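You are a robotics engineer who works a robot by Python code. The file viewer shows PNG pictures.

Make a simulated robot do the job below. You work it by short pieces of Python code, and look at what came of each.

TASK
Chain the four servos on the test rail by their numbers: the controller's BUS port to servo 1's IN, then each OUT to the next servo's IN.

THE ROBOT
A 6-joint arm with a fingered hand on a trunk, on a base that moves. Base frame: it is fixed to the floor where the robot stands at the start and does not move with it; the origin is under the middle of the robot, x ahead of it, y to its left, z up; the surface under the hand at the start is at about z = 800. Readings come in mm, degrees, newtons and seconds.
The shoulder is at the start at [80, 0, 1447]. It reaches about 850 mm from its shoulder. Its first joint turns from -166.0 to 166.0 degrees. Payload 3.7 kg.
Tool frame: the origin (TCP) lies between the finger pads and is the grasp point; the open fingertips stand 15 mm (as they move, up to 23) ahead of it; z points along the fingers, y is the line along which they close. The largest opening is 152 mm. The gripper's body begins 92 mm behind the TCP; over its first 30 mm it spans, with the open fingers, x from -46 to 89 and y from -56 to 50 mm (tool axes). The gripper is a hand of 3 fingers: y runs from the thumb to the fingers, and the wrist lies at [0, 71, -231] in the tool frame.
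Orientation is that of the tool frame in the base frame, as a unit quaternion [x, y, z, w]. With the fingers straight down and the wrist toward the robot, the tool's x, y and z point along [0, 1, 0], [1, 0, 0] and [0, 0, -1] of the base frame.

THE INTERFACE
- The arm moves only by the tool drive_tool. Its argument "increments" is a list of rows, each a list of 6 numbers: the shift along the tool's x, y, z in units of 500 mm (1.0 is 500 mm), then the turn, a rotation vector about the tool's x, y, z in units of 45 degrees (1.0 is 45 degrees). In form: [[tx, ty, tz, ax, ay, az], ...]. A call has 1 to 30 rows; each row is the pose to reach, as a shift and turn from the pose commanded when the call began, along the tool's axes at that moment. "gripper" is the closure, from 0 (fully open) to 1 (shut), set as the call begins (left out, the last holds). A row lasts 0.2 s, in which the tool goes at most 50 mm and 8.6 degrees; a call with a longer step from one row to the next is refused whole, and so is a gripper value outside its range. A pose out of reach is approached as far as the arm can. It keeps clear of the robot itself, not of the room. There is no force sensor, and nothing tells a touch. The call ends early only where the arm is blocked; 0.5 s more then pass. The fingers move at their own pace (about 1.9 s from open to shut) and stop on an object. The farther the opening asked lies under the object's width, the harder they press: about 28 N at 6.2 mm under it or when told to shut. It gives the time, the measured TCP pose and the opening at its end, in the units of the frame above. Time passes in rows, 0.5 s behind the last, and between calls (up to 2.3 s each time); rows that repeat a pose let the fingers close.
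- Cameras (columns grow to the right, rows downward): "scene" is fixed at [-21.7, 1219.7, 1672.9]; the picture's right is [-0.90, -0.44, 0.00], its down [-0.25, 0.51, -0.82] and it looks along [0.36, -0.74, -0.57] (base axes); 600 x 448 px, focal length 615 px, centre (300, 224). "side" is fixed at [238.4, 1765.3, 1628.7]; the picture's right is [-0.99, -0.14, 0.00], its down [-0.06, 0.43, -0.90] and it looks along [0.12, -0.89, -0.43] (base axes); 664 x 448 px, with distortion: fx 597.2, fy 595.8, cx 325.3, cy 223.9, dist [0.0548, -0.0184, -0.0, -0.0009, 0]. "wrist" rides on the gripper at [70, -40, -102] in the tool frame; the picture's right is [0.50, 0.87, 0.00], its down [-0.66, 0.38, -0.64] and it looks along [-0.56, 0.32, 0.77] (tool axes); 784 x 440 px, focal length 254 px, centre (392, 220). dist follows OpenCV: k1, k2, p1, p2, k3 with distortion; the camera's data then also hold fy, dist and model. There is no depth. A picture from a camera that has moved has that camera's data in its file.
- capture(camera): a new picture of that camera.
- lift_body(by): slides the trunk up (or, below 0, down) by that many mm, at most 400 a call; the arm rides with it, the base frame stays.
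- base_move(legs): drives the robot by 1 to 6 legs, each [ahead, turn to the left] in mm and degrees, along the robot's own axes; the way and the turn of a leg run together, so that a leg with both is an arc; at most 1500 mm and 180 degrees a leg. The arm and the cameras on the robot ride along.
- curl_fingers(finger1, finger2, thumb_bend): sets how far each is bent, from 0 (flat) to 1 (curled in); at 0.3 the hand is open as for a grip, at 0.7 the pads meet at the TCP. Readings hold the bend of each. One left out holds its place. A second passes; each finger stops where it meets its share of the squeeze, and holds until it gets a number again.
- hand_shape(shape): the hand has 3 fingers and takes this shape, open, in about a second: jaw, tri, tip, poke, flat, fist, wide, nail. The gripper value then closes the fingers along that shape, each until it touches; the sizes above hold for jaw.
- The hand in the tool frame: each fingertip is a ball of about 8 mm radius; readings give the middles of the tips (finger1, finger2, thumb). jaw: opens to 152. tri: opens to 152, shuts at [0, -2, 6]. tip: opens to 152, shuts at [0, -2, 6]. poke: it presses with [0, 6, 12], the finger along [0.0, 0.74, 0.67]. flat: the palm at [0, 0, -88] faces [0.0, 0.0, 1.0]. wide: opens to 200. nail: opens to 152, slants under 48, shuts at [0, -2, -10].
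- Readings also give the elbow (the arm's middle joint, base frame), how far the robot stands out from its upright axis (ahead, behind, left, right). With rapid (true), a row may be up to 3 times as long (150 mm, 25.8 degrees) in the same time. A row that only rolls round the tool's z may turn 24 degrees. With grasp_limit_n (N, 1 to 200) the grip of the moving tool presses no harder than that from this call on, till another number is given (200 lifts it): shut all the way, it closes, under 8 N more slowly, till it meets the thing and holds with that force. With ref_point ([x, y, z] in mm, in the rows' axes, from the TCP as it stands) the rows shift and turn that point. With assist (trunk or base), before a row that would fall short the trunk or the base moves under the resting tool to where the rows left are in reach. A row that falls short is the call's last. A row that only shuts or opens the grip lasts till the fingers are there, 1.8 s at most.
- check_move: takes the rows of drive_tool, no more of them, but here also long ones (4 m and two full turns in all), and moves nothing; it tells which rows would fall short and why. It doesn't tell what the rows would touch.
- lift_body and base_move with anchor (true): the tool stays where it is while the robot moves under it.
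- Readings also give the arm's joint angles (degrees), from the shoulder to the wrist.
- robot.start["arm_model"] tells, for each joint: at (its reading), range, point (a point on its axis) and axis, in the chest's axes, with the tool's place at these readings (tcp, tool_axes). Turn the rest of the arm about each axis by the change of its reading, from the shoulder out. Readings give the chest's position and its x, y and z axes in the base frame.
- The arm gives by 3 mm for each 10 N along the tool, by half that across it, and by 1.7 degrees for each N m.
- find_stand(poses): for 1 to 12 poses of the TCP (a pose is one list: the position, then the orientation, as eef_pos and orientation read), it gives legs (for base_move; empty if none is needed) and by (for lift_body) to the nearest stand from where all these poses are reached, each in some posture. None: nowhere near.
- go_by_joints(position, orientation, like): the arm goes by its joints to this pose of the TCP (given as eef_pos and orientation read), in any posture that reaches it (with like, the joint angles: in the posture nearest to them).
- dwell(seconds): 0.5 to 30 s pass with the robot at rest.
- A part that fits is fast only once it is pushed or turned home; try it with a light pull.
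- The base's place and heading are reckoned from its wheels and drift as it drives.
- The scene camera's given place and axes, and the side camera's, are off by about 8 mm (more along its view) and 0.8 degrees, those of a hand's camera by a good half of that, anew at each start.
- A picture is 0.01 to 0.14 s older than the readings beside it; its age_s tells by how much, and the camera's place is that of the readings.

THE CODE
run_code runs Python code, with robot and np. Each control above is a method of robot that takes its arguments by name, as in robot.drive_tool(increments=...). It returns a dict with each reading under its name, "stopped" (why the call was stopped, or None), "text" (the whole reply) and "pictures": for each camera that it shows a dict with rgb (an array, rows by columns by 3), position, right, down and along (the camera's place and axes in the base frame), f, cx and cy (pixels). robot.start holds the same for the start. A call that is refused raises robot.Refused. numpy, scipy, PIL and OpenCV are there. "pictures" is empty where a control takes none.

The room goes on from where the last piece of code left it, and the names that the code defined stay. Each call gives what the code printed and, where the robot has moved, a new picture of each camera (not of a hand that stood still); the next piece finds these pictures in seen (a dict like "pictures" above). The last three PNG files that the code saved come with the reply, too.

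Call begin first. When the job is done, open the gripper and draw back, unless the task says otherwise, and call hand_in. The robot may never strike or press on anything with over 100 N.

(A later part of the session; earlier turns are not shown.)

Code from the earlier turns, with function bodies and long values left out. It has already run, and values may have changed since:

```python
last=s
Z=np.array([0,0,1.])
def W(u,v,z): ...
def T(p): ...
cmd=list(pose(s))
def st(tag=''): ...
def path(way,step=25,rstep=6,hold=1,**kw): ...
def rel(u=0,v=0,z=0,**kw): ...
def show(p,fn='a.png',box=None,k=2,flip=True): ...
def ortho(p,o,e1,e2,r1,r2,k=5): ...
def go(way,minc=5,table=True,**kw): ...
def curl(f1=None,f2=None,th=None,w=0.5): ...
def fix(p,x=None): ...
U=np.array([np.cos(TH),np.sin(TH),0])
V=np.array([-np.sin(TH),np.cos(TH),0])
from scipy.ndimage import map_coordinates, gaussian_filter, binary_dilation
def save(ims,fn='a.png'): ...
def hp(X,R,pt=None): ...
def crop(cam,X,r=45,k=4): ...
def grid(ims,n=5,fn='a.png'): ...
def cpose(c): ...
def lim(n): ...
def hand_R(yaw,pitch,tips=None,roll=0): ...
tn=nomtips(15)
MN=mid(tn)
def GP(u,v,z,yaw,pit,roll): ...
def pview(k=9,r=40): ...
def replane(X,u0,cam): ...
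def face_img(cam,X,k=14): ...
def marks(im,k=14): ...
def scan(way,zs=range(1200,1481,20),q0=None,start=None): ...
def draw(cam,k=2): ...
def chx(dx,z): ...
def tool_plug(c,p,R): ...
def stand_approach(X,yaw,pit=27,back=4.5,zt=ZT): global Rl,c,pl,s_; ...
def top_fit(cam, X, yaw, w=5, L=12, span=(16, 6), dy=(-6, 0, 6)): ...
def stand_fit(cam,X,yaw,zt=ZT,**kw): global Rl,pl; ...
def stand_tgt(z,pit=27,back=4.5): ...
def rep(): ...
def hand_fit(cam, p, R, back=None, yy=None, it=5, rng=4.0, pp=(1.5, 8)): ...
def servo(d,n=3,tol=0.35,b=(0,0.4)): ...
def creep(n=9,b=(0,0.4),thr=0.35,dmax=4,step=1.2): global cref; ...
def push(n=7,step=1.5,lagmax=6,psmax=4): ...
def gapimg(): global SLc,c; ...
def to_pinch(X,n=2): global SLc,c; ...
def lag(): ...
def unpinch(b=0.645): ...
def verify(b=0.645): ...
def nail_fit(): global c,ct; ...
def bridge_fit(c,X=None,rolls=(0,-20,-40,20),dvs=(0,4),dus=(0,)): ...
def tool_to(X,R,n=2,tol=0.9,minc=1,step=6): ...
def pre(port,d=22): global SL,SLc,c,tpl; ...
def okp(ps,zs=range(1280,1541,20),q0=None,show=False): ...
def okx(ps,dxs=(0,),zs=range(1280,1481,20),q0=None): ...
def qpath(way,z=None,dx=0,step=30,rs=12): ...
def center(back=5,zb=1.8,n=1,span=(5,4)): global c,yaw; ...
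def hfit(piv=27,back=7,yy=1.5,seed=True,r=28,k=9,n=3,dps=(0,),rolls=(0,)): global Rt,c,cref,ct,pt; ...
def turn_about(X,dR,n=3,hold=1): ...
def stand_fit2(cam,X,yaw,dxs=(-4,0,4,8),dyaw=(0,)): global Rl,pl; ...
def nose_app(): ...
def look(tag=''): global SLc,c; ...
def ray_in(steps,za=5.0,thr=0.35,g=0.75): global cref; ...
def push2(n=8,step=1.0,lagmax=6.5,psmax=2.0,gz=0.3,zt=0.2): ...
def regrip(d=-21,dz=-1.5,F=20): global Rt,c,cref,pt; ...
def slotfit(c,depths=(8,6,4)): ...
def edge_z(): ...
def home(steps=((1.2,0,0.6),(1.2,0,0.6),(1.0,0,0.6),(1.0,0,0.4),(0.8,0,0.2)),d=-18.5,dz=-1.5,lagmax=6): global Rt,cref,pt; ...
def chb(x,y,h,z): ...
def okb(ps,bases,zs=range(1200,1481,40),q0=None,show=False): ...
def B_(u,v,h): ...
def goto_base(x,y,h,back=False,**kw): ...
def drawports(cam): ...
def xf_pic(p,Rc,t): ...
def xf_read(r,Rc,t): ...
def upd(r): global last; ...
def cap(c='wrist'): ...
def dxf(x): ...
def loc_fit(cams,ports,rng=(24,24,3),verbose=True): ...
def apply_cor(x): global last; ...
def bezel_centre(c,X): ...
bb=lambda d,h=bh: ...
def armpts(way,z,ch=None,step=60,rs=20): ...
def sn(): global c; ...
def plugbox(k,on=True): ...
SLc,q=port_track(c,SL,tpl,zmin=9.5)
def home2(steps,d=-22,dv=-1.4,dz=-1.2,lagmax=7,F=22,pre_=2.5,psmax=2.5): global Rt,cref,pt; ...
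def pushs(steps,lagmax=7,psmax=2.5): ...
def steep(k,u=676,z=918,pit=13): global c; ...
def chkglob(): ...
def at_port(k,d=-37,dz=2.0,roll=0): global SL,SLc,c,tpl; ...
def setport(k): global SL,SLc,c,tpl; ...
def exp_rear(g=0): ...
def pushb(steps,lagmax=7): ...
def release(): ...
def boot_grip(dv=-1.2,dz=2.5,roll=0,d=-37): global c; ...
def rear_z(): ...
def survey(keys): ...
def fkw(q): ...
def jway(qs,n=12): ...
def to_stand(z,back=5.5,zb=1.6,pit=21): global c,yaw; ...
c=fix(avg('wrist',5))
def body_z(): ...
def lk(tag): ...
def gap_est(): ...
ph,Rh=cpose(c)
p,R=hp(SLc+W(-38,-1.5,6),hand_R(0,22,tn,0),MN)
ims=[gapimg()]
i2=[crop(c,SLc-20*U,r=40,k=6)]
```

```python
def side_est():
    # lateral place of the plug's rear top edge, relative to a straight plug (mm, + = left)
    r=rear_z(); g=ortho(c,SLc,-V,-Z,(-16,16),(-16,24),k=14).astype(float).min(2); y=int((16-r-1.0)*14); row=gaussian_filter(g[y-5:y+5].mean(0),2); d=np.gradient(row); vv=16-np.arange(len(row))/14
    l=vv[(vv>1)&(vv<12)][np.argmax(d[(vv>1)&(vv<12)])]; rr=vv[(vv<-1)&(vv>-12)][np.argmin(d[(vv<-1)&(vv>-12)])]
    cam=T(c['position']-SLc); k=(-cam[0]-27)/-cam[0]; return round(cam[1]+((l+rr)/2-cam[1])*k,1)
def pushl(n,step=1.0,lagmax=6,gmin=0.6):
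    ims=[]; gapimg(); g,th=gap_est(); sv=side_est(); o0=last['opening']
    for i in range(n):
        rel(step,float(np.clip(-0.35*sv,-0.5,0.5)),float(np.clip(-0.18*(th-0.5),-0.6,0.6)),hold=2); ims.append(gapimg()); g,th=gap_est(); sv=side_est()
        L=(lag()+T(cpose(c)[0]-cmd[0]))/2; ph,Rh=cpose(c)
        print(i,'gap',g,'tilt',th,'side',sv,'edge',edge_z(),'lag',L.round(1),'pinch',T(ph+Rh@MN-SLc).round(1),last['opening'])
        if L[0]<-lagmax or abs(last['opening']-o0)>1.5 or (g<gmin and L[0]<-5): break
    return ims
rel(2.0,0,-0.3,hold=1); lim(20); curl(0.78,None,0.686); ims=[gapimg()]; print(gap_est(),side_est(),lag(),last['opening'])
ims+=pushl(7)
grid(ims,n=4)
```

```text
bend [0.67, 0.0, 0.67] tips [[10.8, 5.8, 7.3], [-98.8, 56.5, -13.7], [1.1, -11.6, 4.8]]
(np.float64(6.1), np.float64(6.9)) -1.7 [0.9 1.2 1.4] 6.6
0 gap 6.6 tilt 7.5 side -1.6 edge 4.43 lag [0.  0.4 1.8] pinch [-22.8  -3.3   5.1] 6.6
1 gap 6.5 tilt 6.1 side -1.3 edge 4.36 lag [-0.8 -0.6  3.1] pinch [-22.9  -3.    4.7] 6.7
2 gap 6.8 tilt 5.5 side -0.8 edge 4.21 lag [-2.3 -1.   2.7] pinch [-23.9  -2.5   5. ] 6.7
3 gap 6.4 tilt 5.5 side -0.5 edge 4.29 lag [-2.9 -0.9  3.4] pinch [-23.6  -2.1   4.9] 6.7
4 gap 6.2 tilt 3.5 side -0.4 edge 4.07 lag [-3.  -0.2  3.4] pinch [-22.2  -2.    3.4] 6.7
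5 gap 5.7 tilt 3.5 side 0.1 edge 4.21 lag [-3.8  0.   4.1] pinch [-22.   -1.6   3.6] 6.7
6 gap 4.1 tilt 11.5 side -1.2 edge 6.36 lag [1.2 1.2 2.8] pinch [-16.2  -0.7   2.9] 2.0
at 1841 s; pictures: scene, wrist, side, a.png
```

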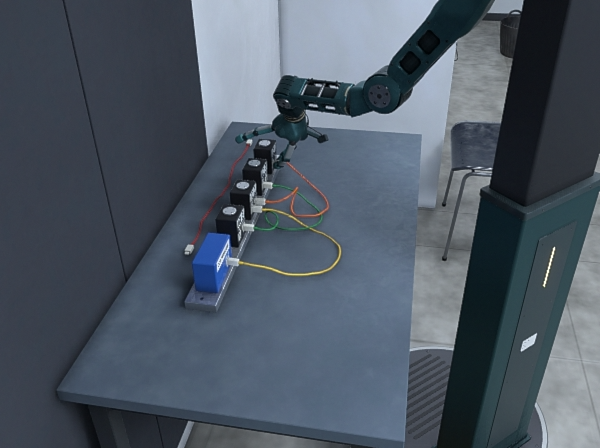

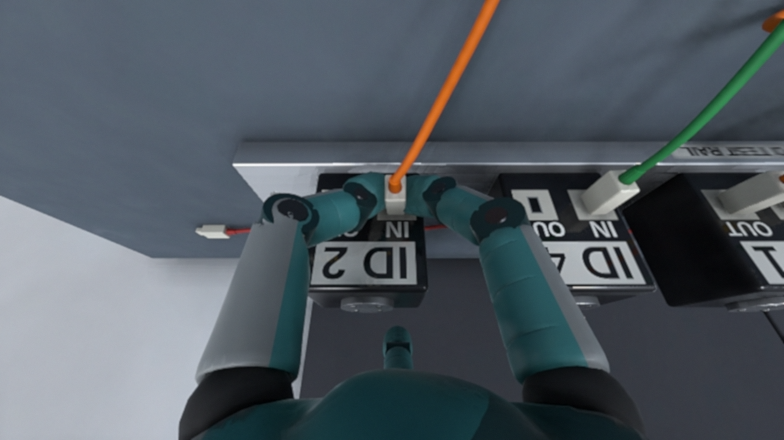

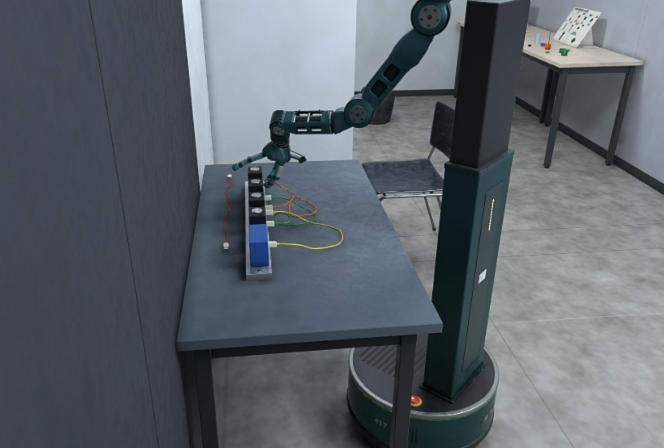

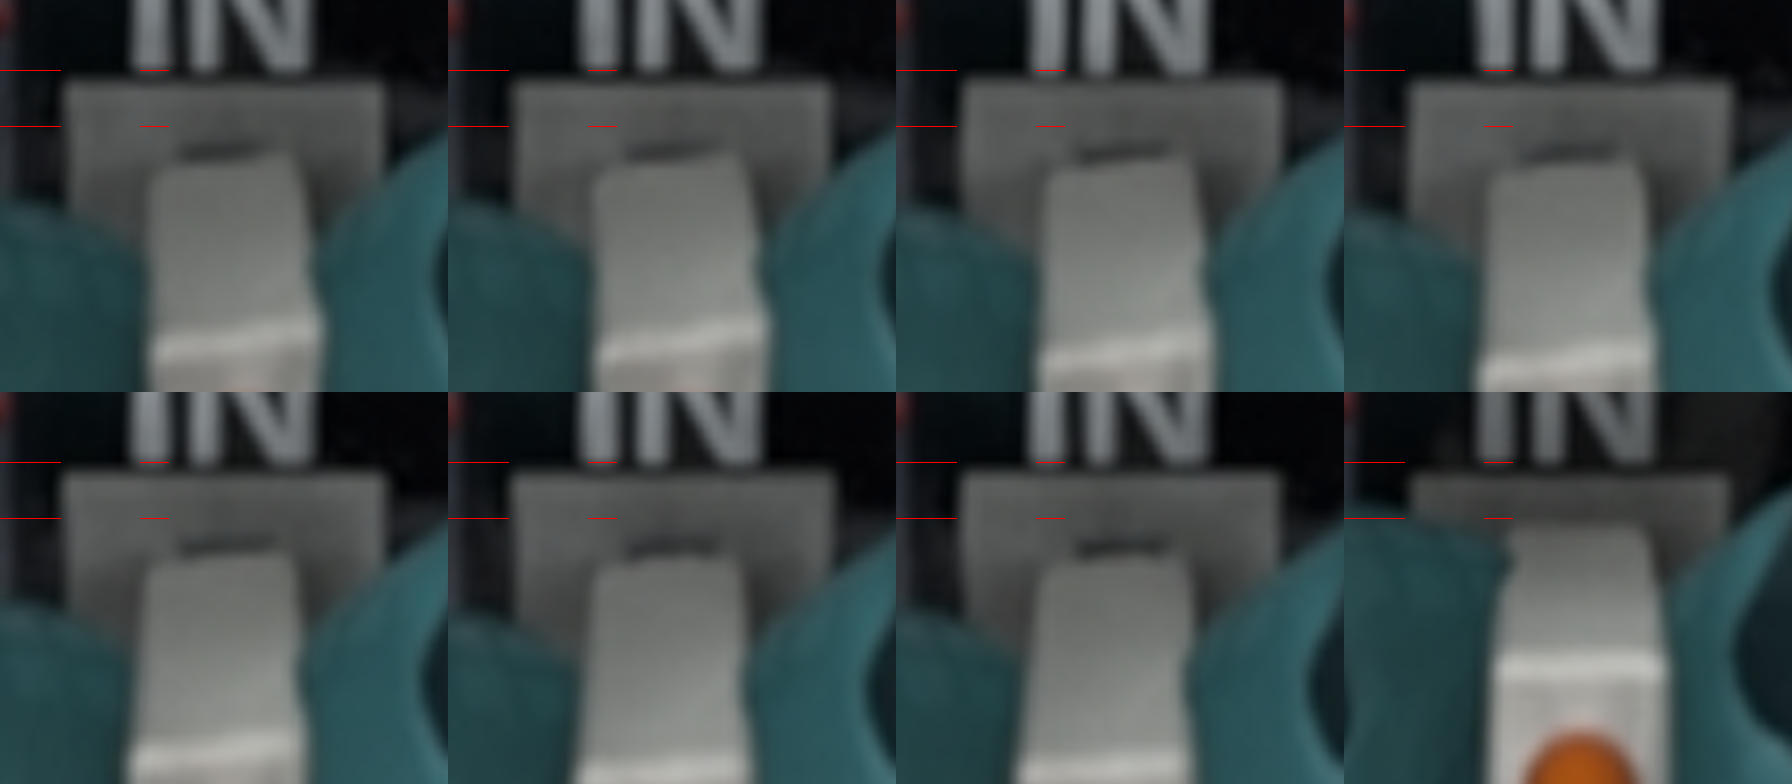

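```python
unpinch(0.648); rel(-6,0,2,hold=1,step=3); ims=[gapimg()]; g,th=gap_est(); sv=side_est(); print(g,th,sv)
rel(-10,0,3,hold=1,step=4); c=fix(cap())
i2=boot_grip(dv=-1.2+sv*1.3,dz=1.5+np.sin(np.radians(th))*(32+g),roll=0,d=-32.5-g); save(i2,'b.png'); print(gap_est(),side_est())
```

```text
bend [0.67, 0.0, 0.66] tips [[11.9, 7.3, 6.2], [-98.8, 56.5, -13.7], [-0.7, -17.7, 7.1]]
bend [0.64, 0.0, 0.65] tips [[16.6, 10.0, 6.3], [-98.8, 56.5, -13.7], [1.0, -19.3, 6.5]]
4.5 11.5 1.0
bend [0.66, 0.0, 0.67] tips [[14.2, 8.2, 7.0], [-98.8, 56.5, -13.7], [-0.1, -16.0, 7.0]]
to_pinch [-5.   1.7  2.2] 0.15
to_pinch [0.3 0.2 0.3] 0.15
bend [0.68, 0.0, 0.69] tips [[10.0, 5.3, 7.2], [-98.8, 56.5, -13.7], [0.0, -11.2, 6.8]]
6.5 -2.14 -8.2 4.6 [ 1.3 -0.   1.2]
(np.float64(4.4), np.float64(12.6)) 2.2
at 1850 s; pictures: scene, wrist, side, b.png
```

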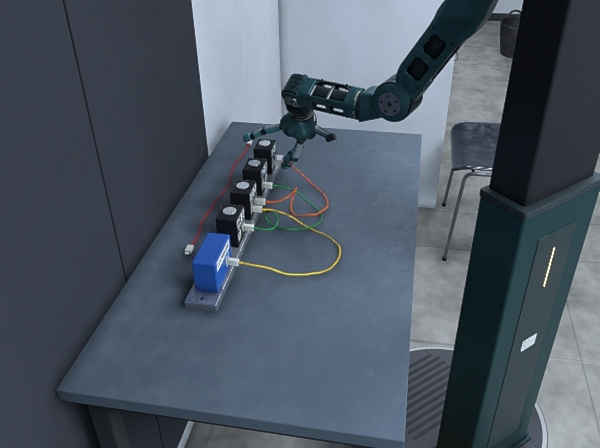

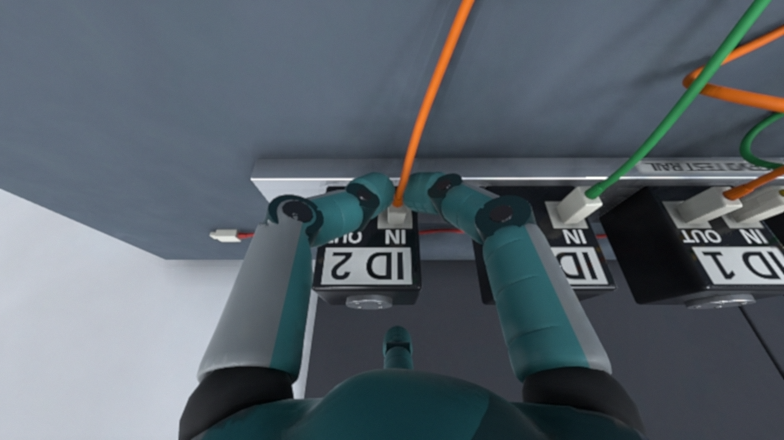

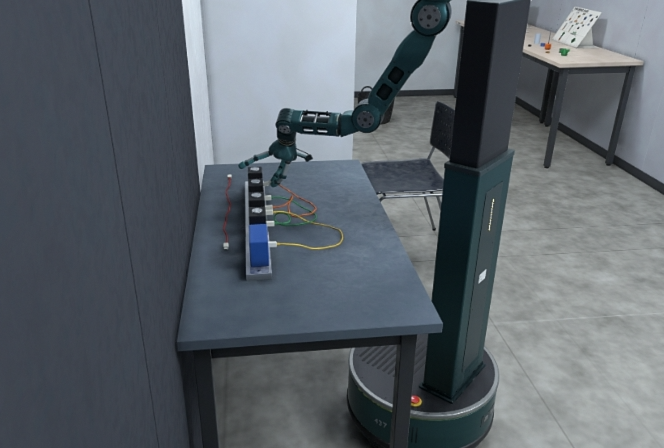

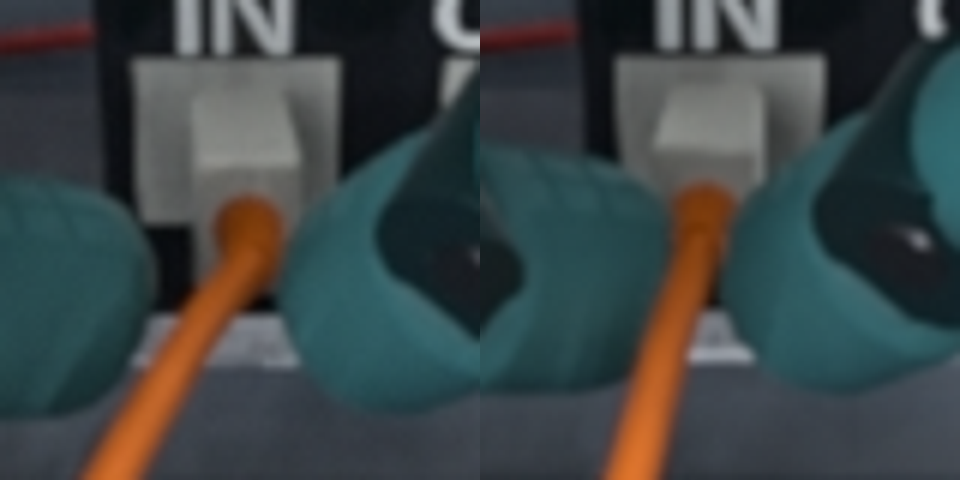

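```python
ims=[]
for i in range(6):
    g,th=gap_est(); sv=side_est()
    if th<1.5: break
    rel(0.5,float(np.clip(-0.4*sv,-0.7,0.7)),-min(1.6,0.3*th),hold=2); ims.append(gapimg()); ph,Rh=cpose(c)
    print(gap_est(),side_est(),lag(),T(ph+Rh@MN-SLc).round(1),last['opening'])
grid(ims,n=4); show(c,'b.png',box=(350,150,460,240),k=8)
```

```text
(np.float64(4.3), np.float64(12.3)) 2.2 [-0.1  2.3  3.1] [-36.5   0.3   7.3] 4.2
(np.float64(5.1), np.float64(11.2)) 2.2 [0.7 1.3 4.1] [-36.5  -0.1   6.5] 3.7
(np.float64(5.6), np.float64(9.6)) 2.2 [0.1 1.3 4. ] [-37.   -0.6   5. ] 3.3
(np.float64(5.4), np.float64(6.7)) 1.6 [-0.3  0.7  2.9] [-35.9  -1.7   2.6] 3.4
(np.float64(5.2), np.float64(3.0)) 1.5 [-1.2  1.5  3.4] [-36.3  -2.1   0.6] 3.4
(np.float64(4.9), np.float64(0.4)) 1.2 [-1.6  1.5  2.9] [-37.   -3.   -0.4] 3.7
at 1855 s; pictures: scene, wrist, side, a.png, b.png
```

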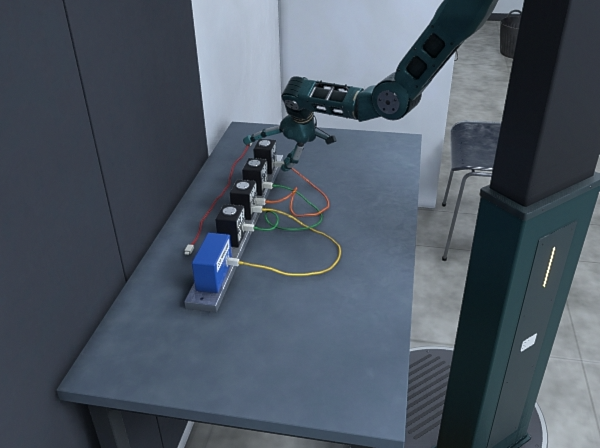

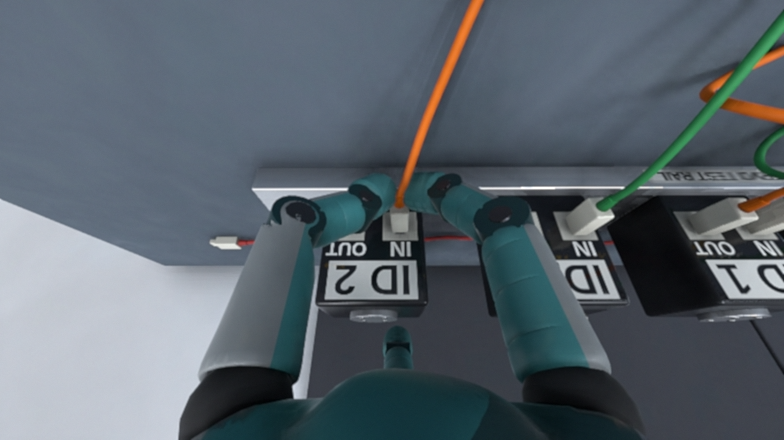

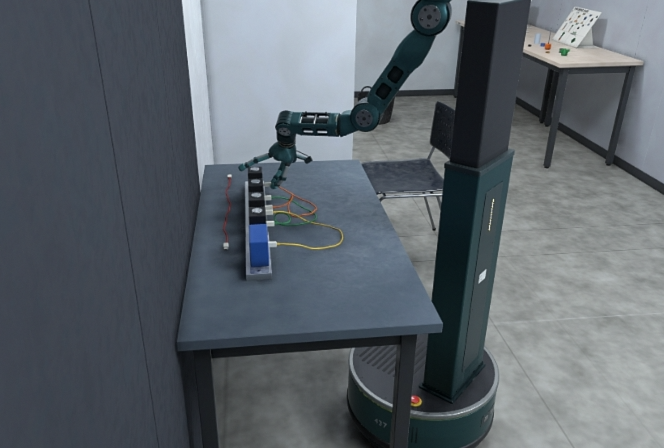

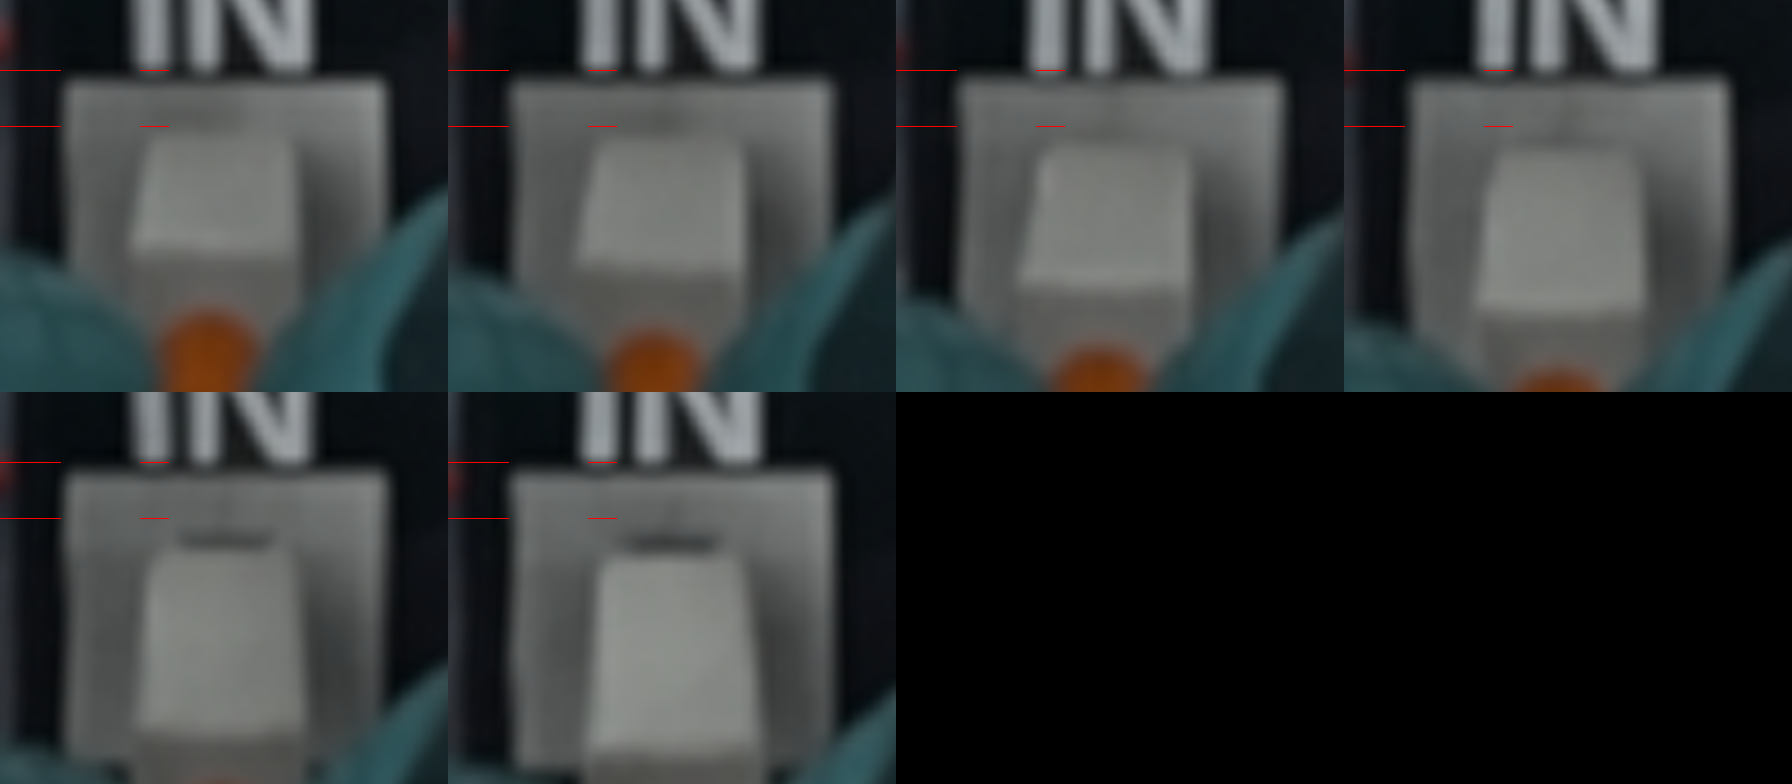

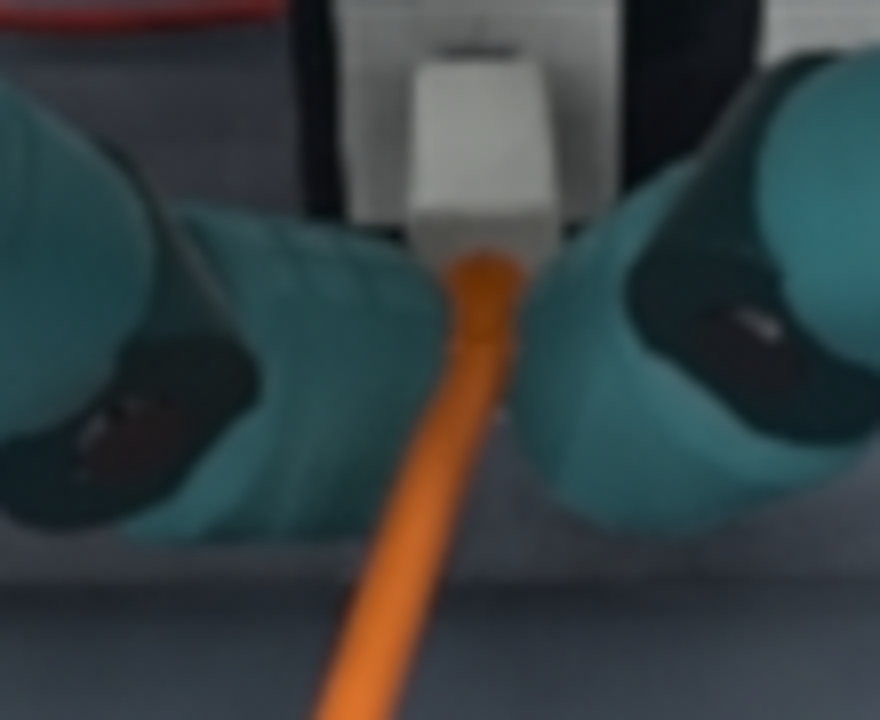

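```python
print(T(c['position']-SLc))
def pushl(n,step=1.0,lagmax=6,gmin=0.6,dv=0):
    ims=[]; gapimg(); g,th=gap_est(); o0=last['opening']
    for i in range(n):
        rel(step,dv,float(np.clip(-0.18*(th-0.3),-0.6,0.6)),hold=2); ims.append(gapimg()); g,th=gap_est()
        L=(lag()+T(cpose(c)[0]-cmd[0]))/2; ph,Rh=cpose(c)
        print(i,'gap',g,'tilt',th,'edge',edge_z(),'lag',L.round(1),'pinch',T(ph+Rh@MN-SLc).round(1),last['opening'])
        if L[0]<-lagmax or abs(last['opening']-o0)>2 or (g<gmin and L[0]<-5.5): break
    return ims
ims=pushl(8,dv=0.1); grid(ims,n=4)
```

```text
[-149.09   -4.87   76.46]
0 gap 5.3 tilt 0.7 edge 4.36 lag [-2.7  1.   2.4] pinch [-36.7  -3.   -0.7] 3.4
1 gap 5.4 tilt -0.6 edge 4.21 lag [-3.8  2.3  1.4] pinch [-36.1  -2.3  -1.3] 3.4
2 gap 5.6 tilt -0.0 edge 4.29 lag [-2.5  0.9  2.1] pinch [-34.3  -2.4  -1.5] 4.8
3 gap 5.7 tilt -0.3 edge 4.14 lag [-5.4  0.6  1.1] pinch [-35.8  -3.1  -0.8] 4.6
4 gap 5.0 tilt -2.1 edge 4.36 lag [-5.8 -0.2  1.4] pinch [-34.8  -3.4  -1.4] 4.8
5 gap 4.6 tilt -2.1 edge 4.21 lag [-7.1 -0.1  1.3] pinch [-35.5  -2.9  -0.7] 4.9
at 1859 s; pictures: scene, wrist, side, a.png
```

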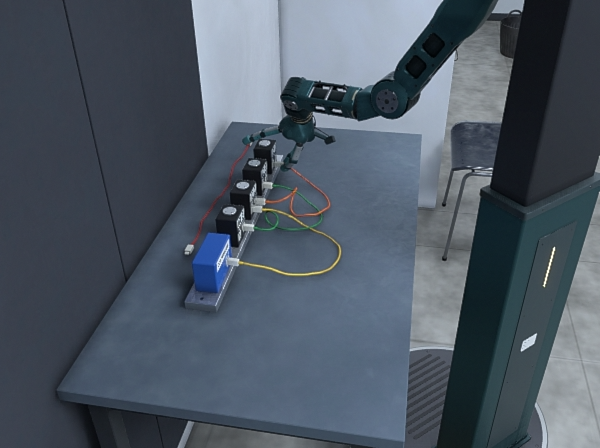

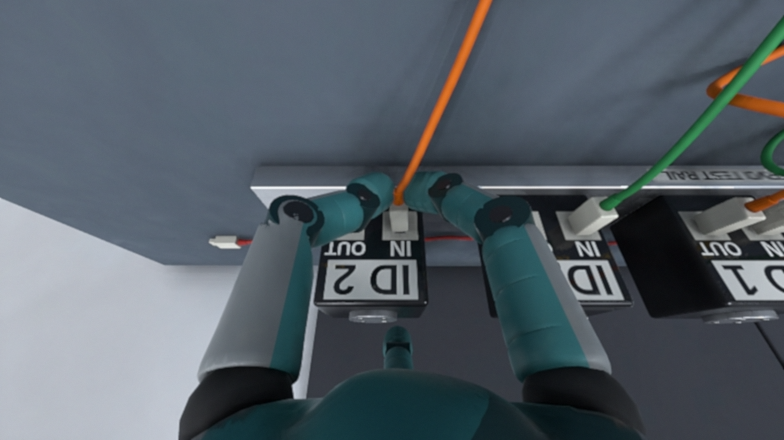

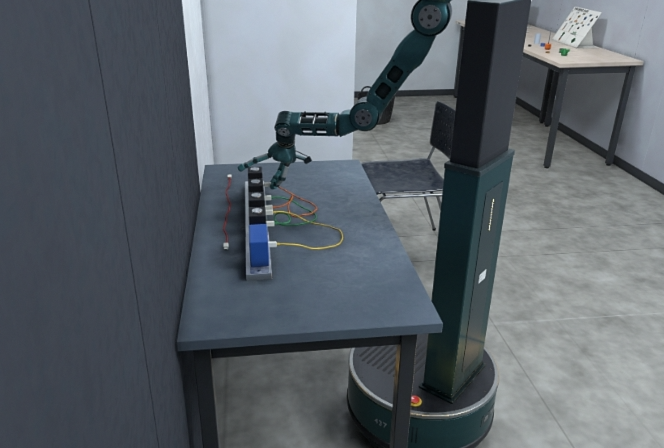

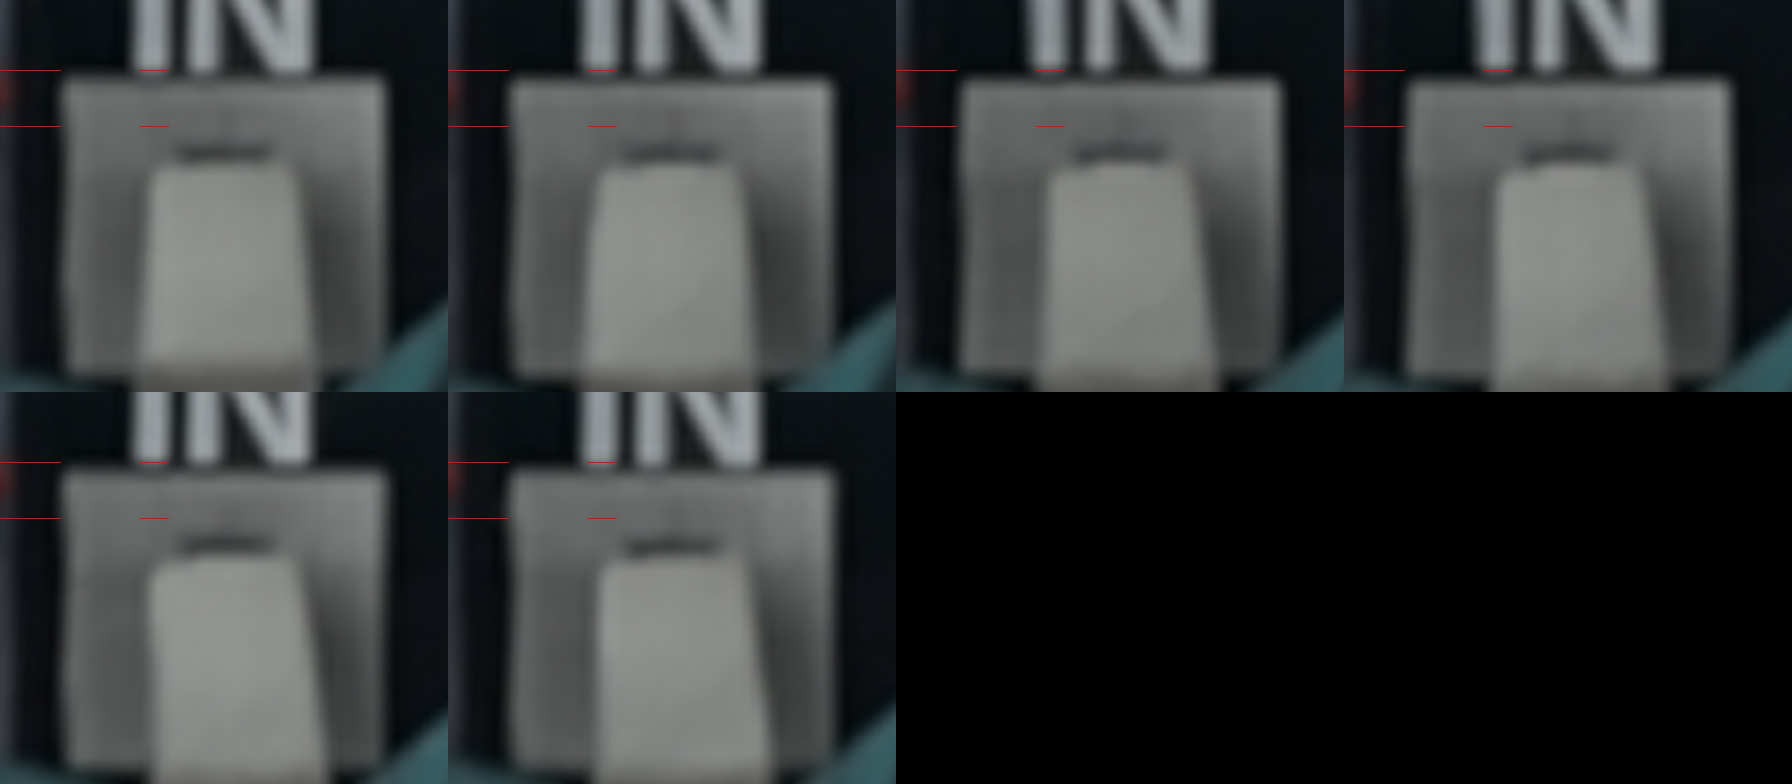

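```python
def nudge(steps):
    ims=[]
    for s in steps:
        rel(*s,hold=2); ims.append(gapimg()); g,th=gap_est(); L=(lag()+T(cpose(c)[0]-cmd[0]))/2; ph,Rh=cpose(c)
        print(s,'gap',g,'tilt',th,'edge',edge_z(),'lag',L.round(1),'pinch',T(ph+Rh@MN-SLc).round(1),last['opening'])
        if L[0]<-8: break
    return ims
ims=nudge([(0,0.6,0.5),(0,0.6,0.5),(0,0.6,0.4),(0,0.3,0.3)]); grid(ims,n=4)
```

```text
(0, 0.6, 0.5) gap 5.1 tilt -0.1 edge 4.29 lag [-5.4  1.2  1.7] pinch [-33.9  -2.4  -0.8] 5.0
(0, 0.6, 0.5) gap 4.6 tilt 1.4 edge 4.71 lag [-5.3  0.3  1.7] pinch [-34.   -2.2   0.5] 5.0
(0, 0.6, 0.4) gap 4.5 tilt 1.3 edge 4.71 lag [-5.   1.   0.9] pinch [-33.5  -0.9   0. ] 4.8
(0, 0.3, 0.3) gap 4.4 tilt 2.2 edge 4.93 lag [-5.2  0.5  1.4] pinch [-34.1  -0.8   1. ] 4.8
at 1863 s; pictures: scene, wrist, side, a.png
```

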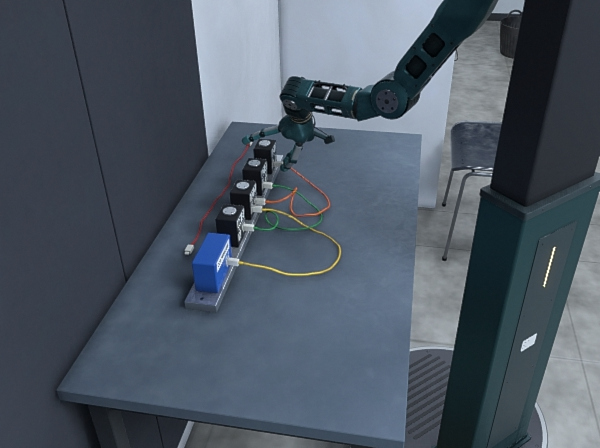

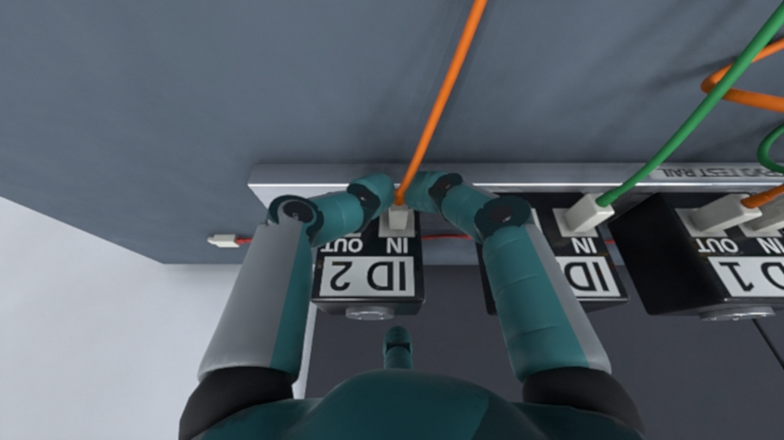

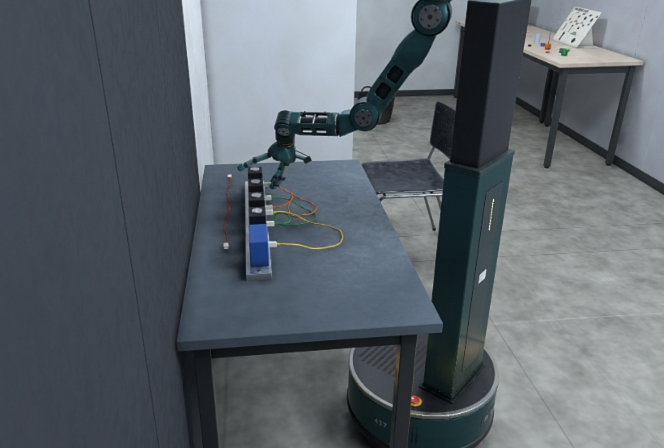

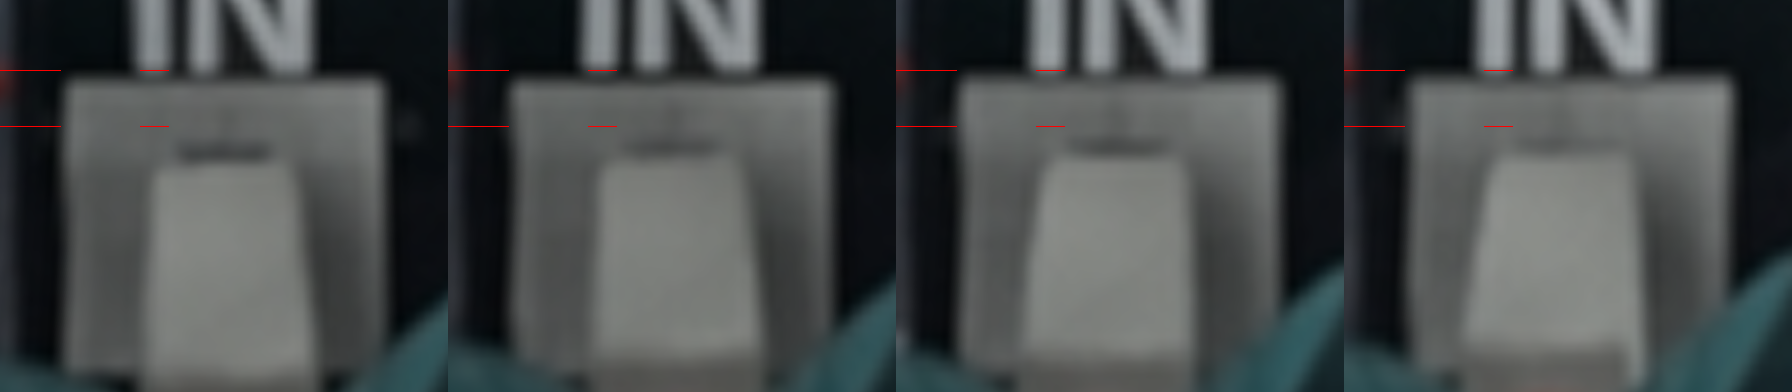

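```python
chkglob(); st()
ims=nudge([(0.9,-0.3,-0.1),(0.9,0,-0.1),(0.9,0,0),(0.9,0,0)]); grid(ims,n=4)
```

```text
t 1862.6 T [ 638.66 -282.46  853.4 ] err [-5.09  1.27  0.61] rerr [-0.17  0.54 -0.21] open 4.8 q [-24.7  24.6   0.   62.2 -32.9 -76.9 -69.6] chest [123.96, 27.17, 1426.0]
(0.9, -0.3, -0.1) gap 4.2 tilt 2.0 edge 5.0 lag [-6.1  0.8  1.5] pinch [-34.1  -0.8   1.1] 4.8
(0.9, 0, -0.1) gap 1.8 tilt 3.2 edge 6.29 lag [-4.6 -0.   2. ] pinch [-30.9  -1.4   1.1] 4.2
(0.9, 0, 0) gap 0.6 tilt 2.6 edge 6.79 lag [-4.5  0.3  2.3] pinch [-29.8  -1.1   0.8] 4.7
(0.9, 0, 0) gap 0.1 tilt 2.3 edge 7.0 lag [-5.3  0.3  1.5] pinch [-30.3  -1.2   1.3] 4.7
at 1865 s; pictures: scene, wrist, side, a.png
```

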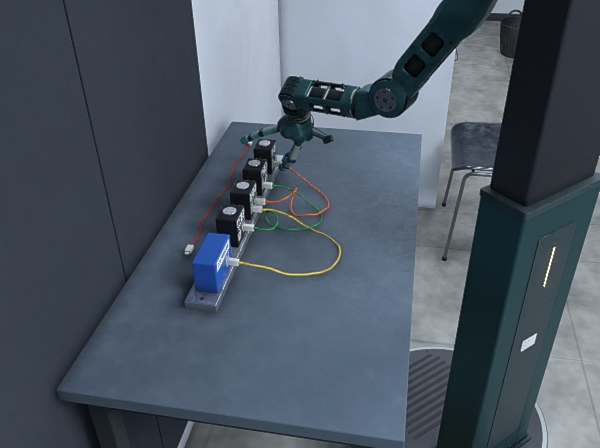

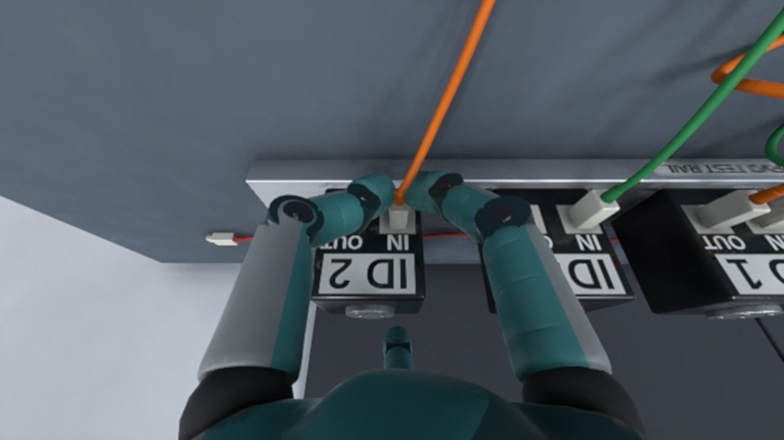

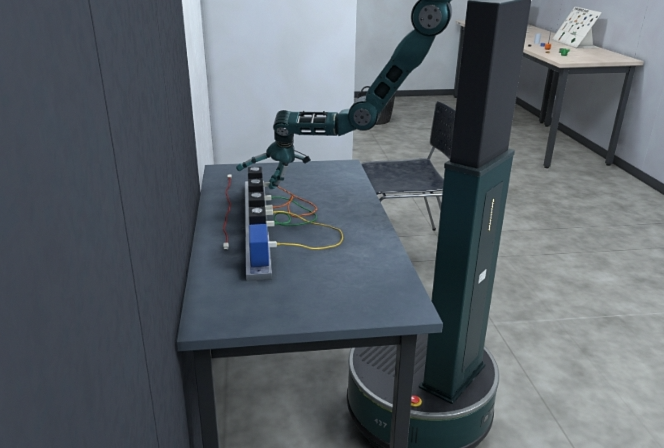

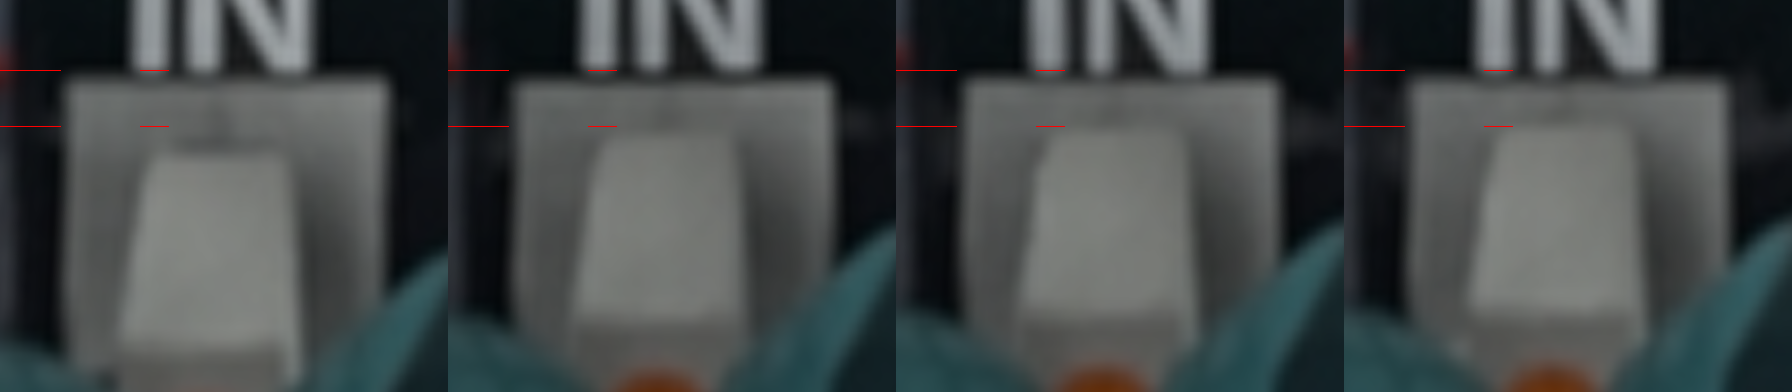

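```python
ims=nudge([(0.7,-0.1,-0.6),(0.6,0,-0.5)])
ims.append(release()); plugbox('2in'); FREE=['3in','4out','2out']
grid(ims,n=4)
go([GP(645,-283,903,0,20,0)],step=10)
save(survey(['2in']),'b.png')
```

```text
(0.7, -0.1, -0.6) gap 0.1 tilt 2.4 edge 7.0 lag [-6.   0.4  2.1] pinch [-30.3  -1.2   1.3] 4.7
(0.6, 0, -0.5) gap 0.3 tilt 1.3 edge 6.79 lag [-6.   1.1  2.2] pinch [-29.6  -1.2   0.2] 4.7
bend [0.67, 0.0, 0.66] tips [[11.7, 7.2, 6.6], [-98.8, 56.5, -13.7], [-0.1, -18.3, 7.1]]
bend [0.65, 0.0, 0.65] tips [[15.0, 8.9, 6.5], [-98.8, 56.5, -13.7], [-0.2, -18.6, 5.6]]
released 6.93 -7.86 -7.9 [0.6 1.6 3.7]
2in cam [-91.   0. 167.] bezel top 8.33
at 1875 s; pictures: scene, wrist, side, a.png, b.png
```

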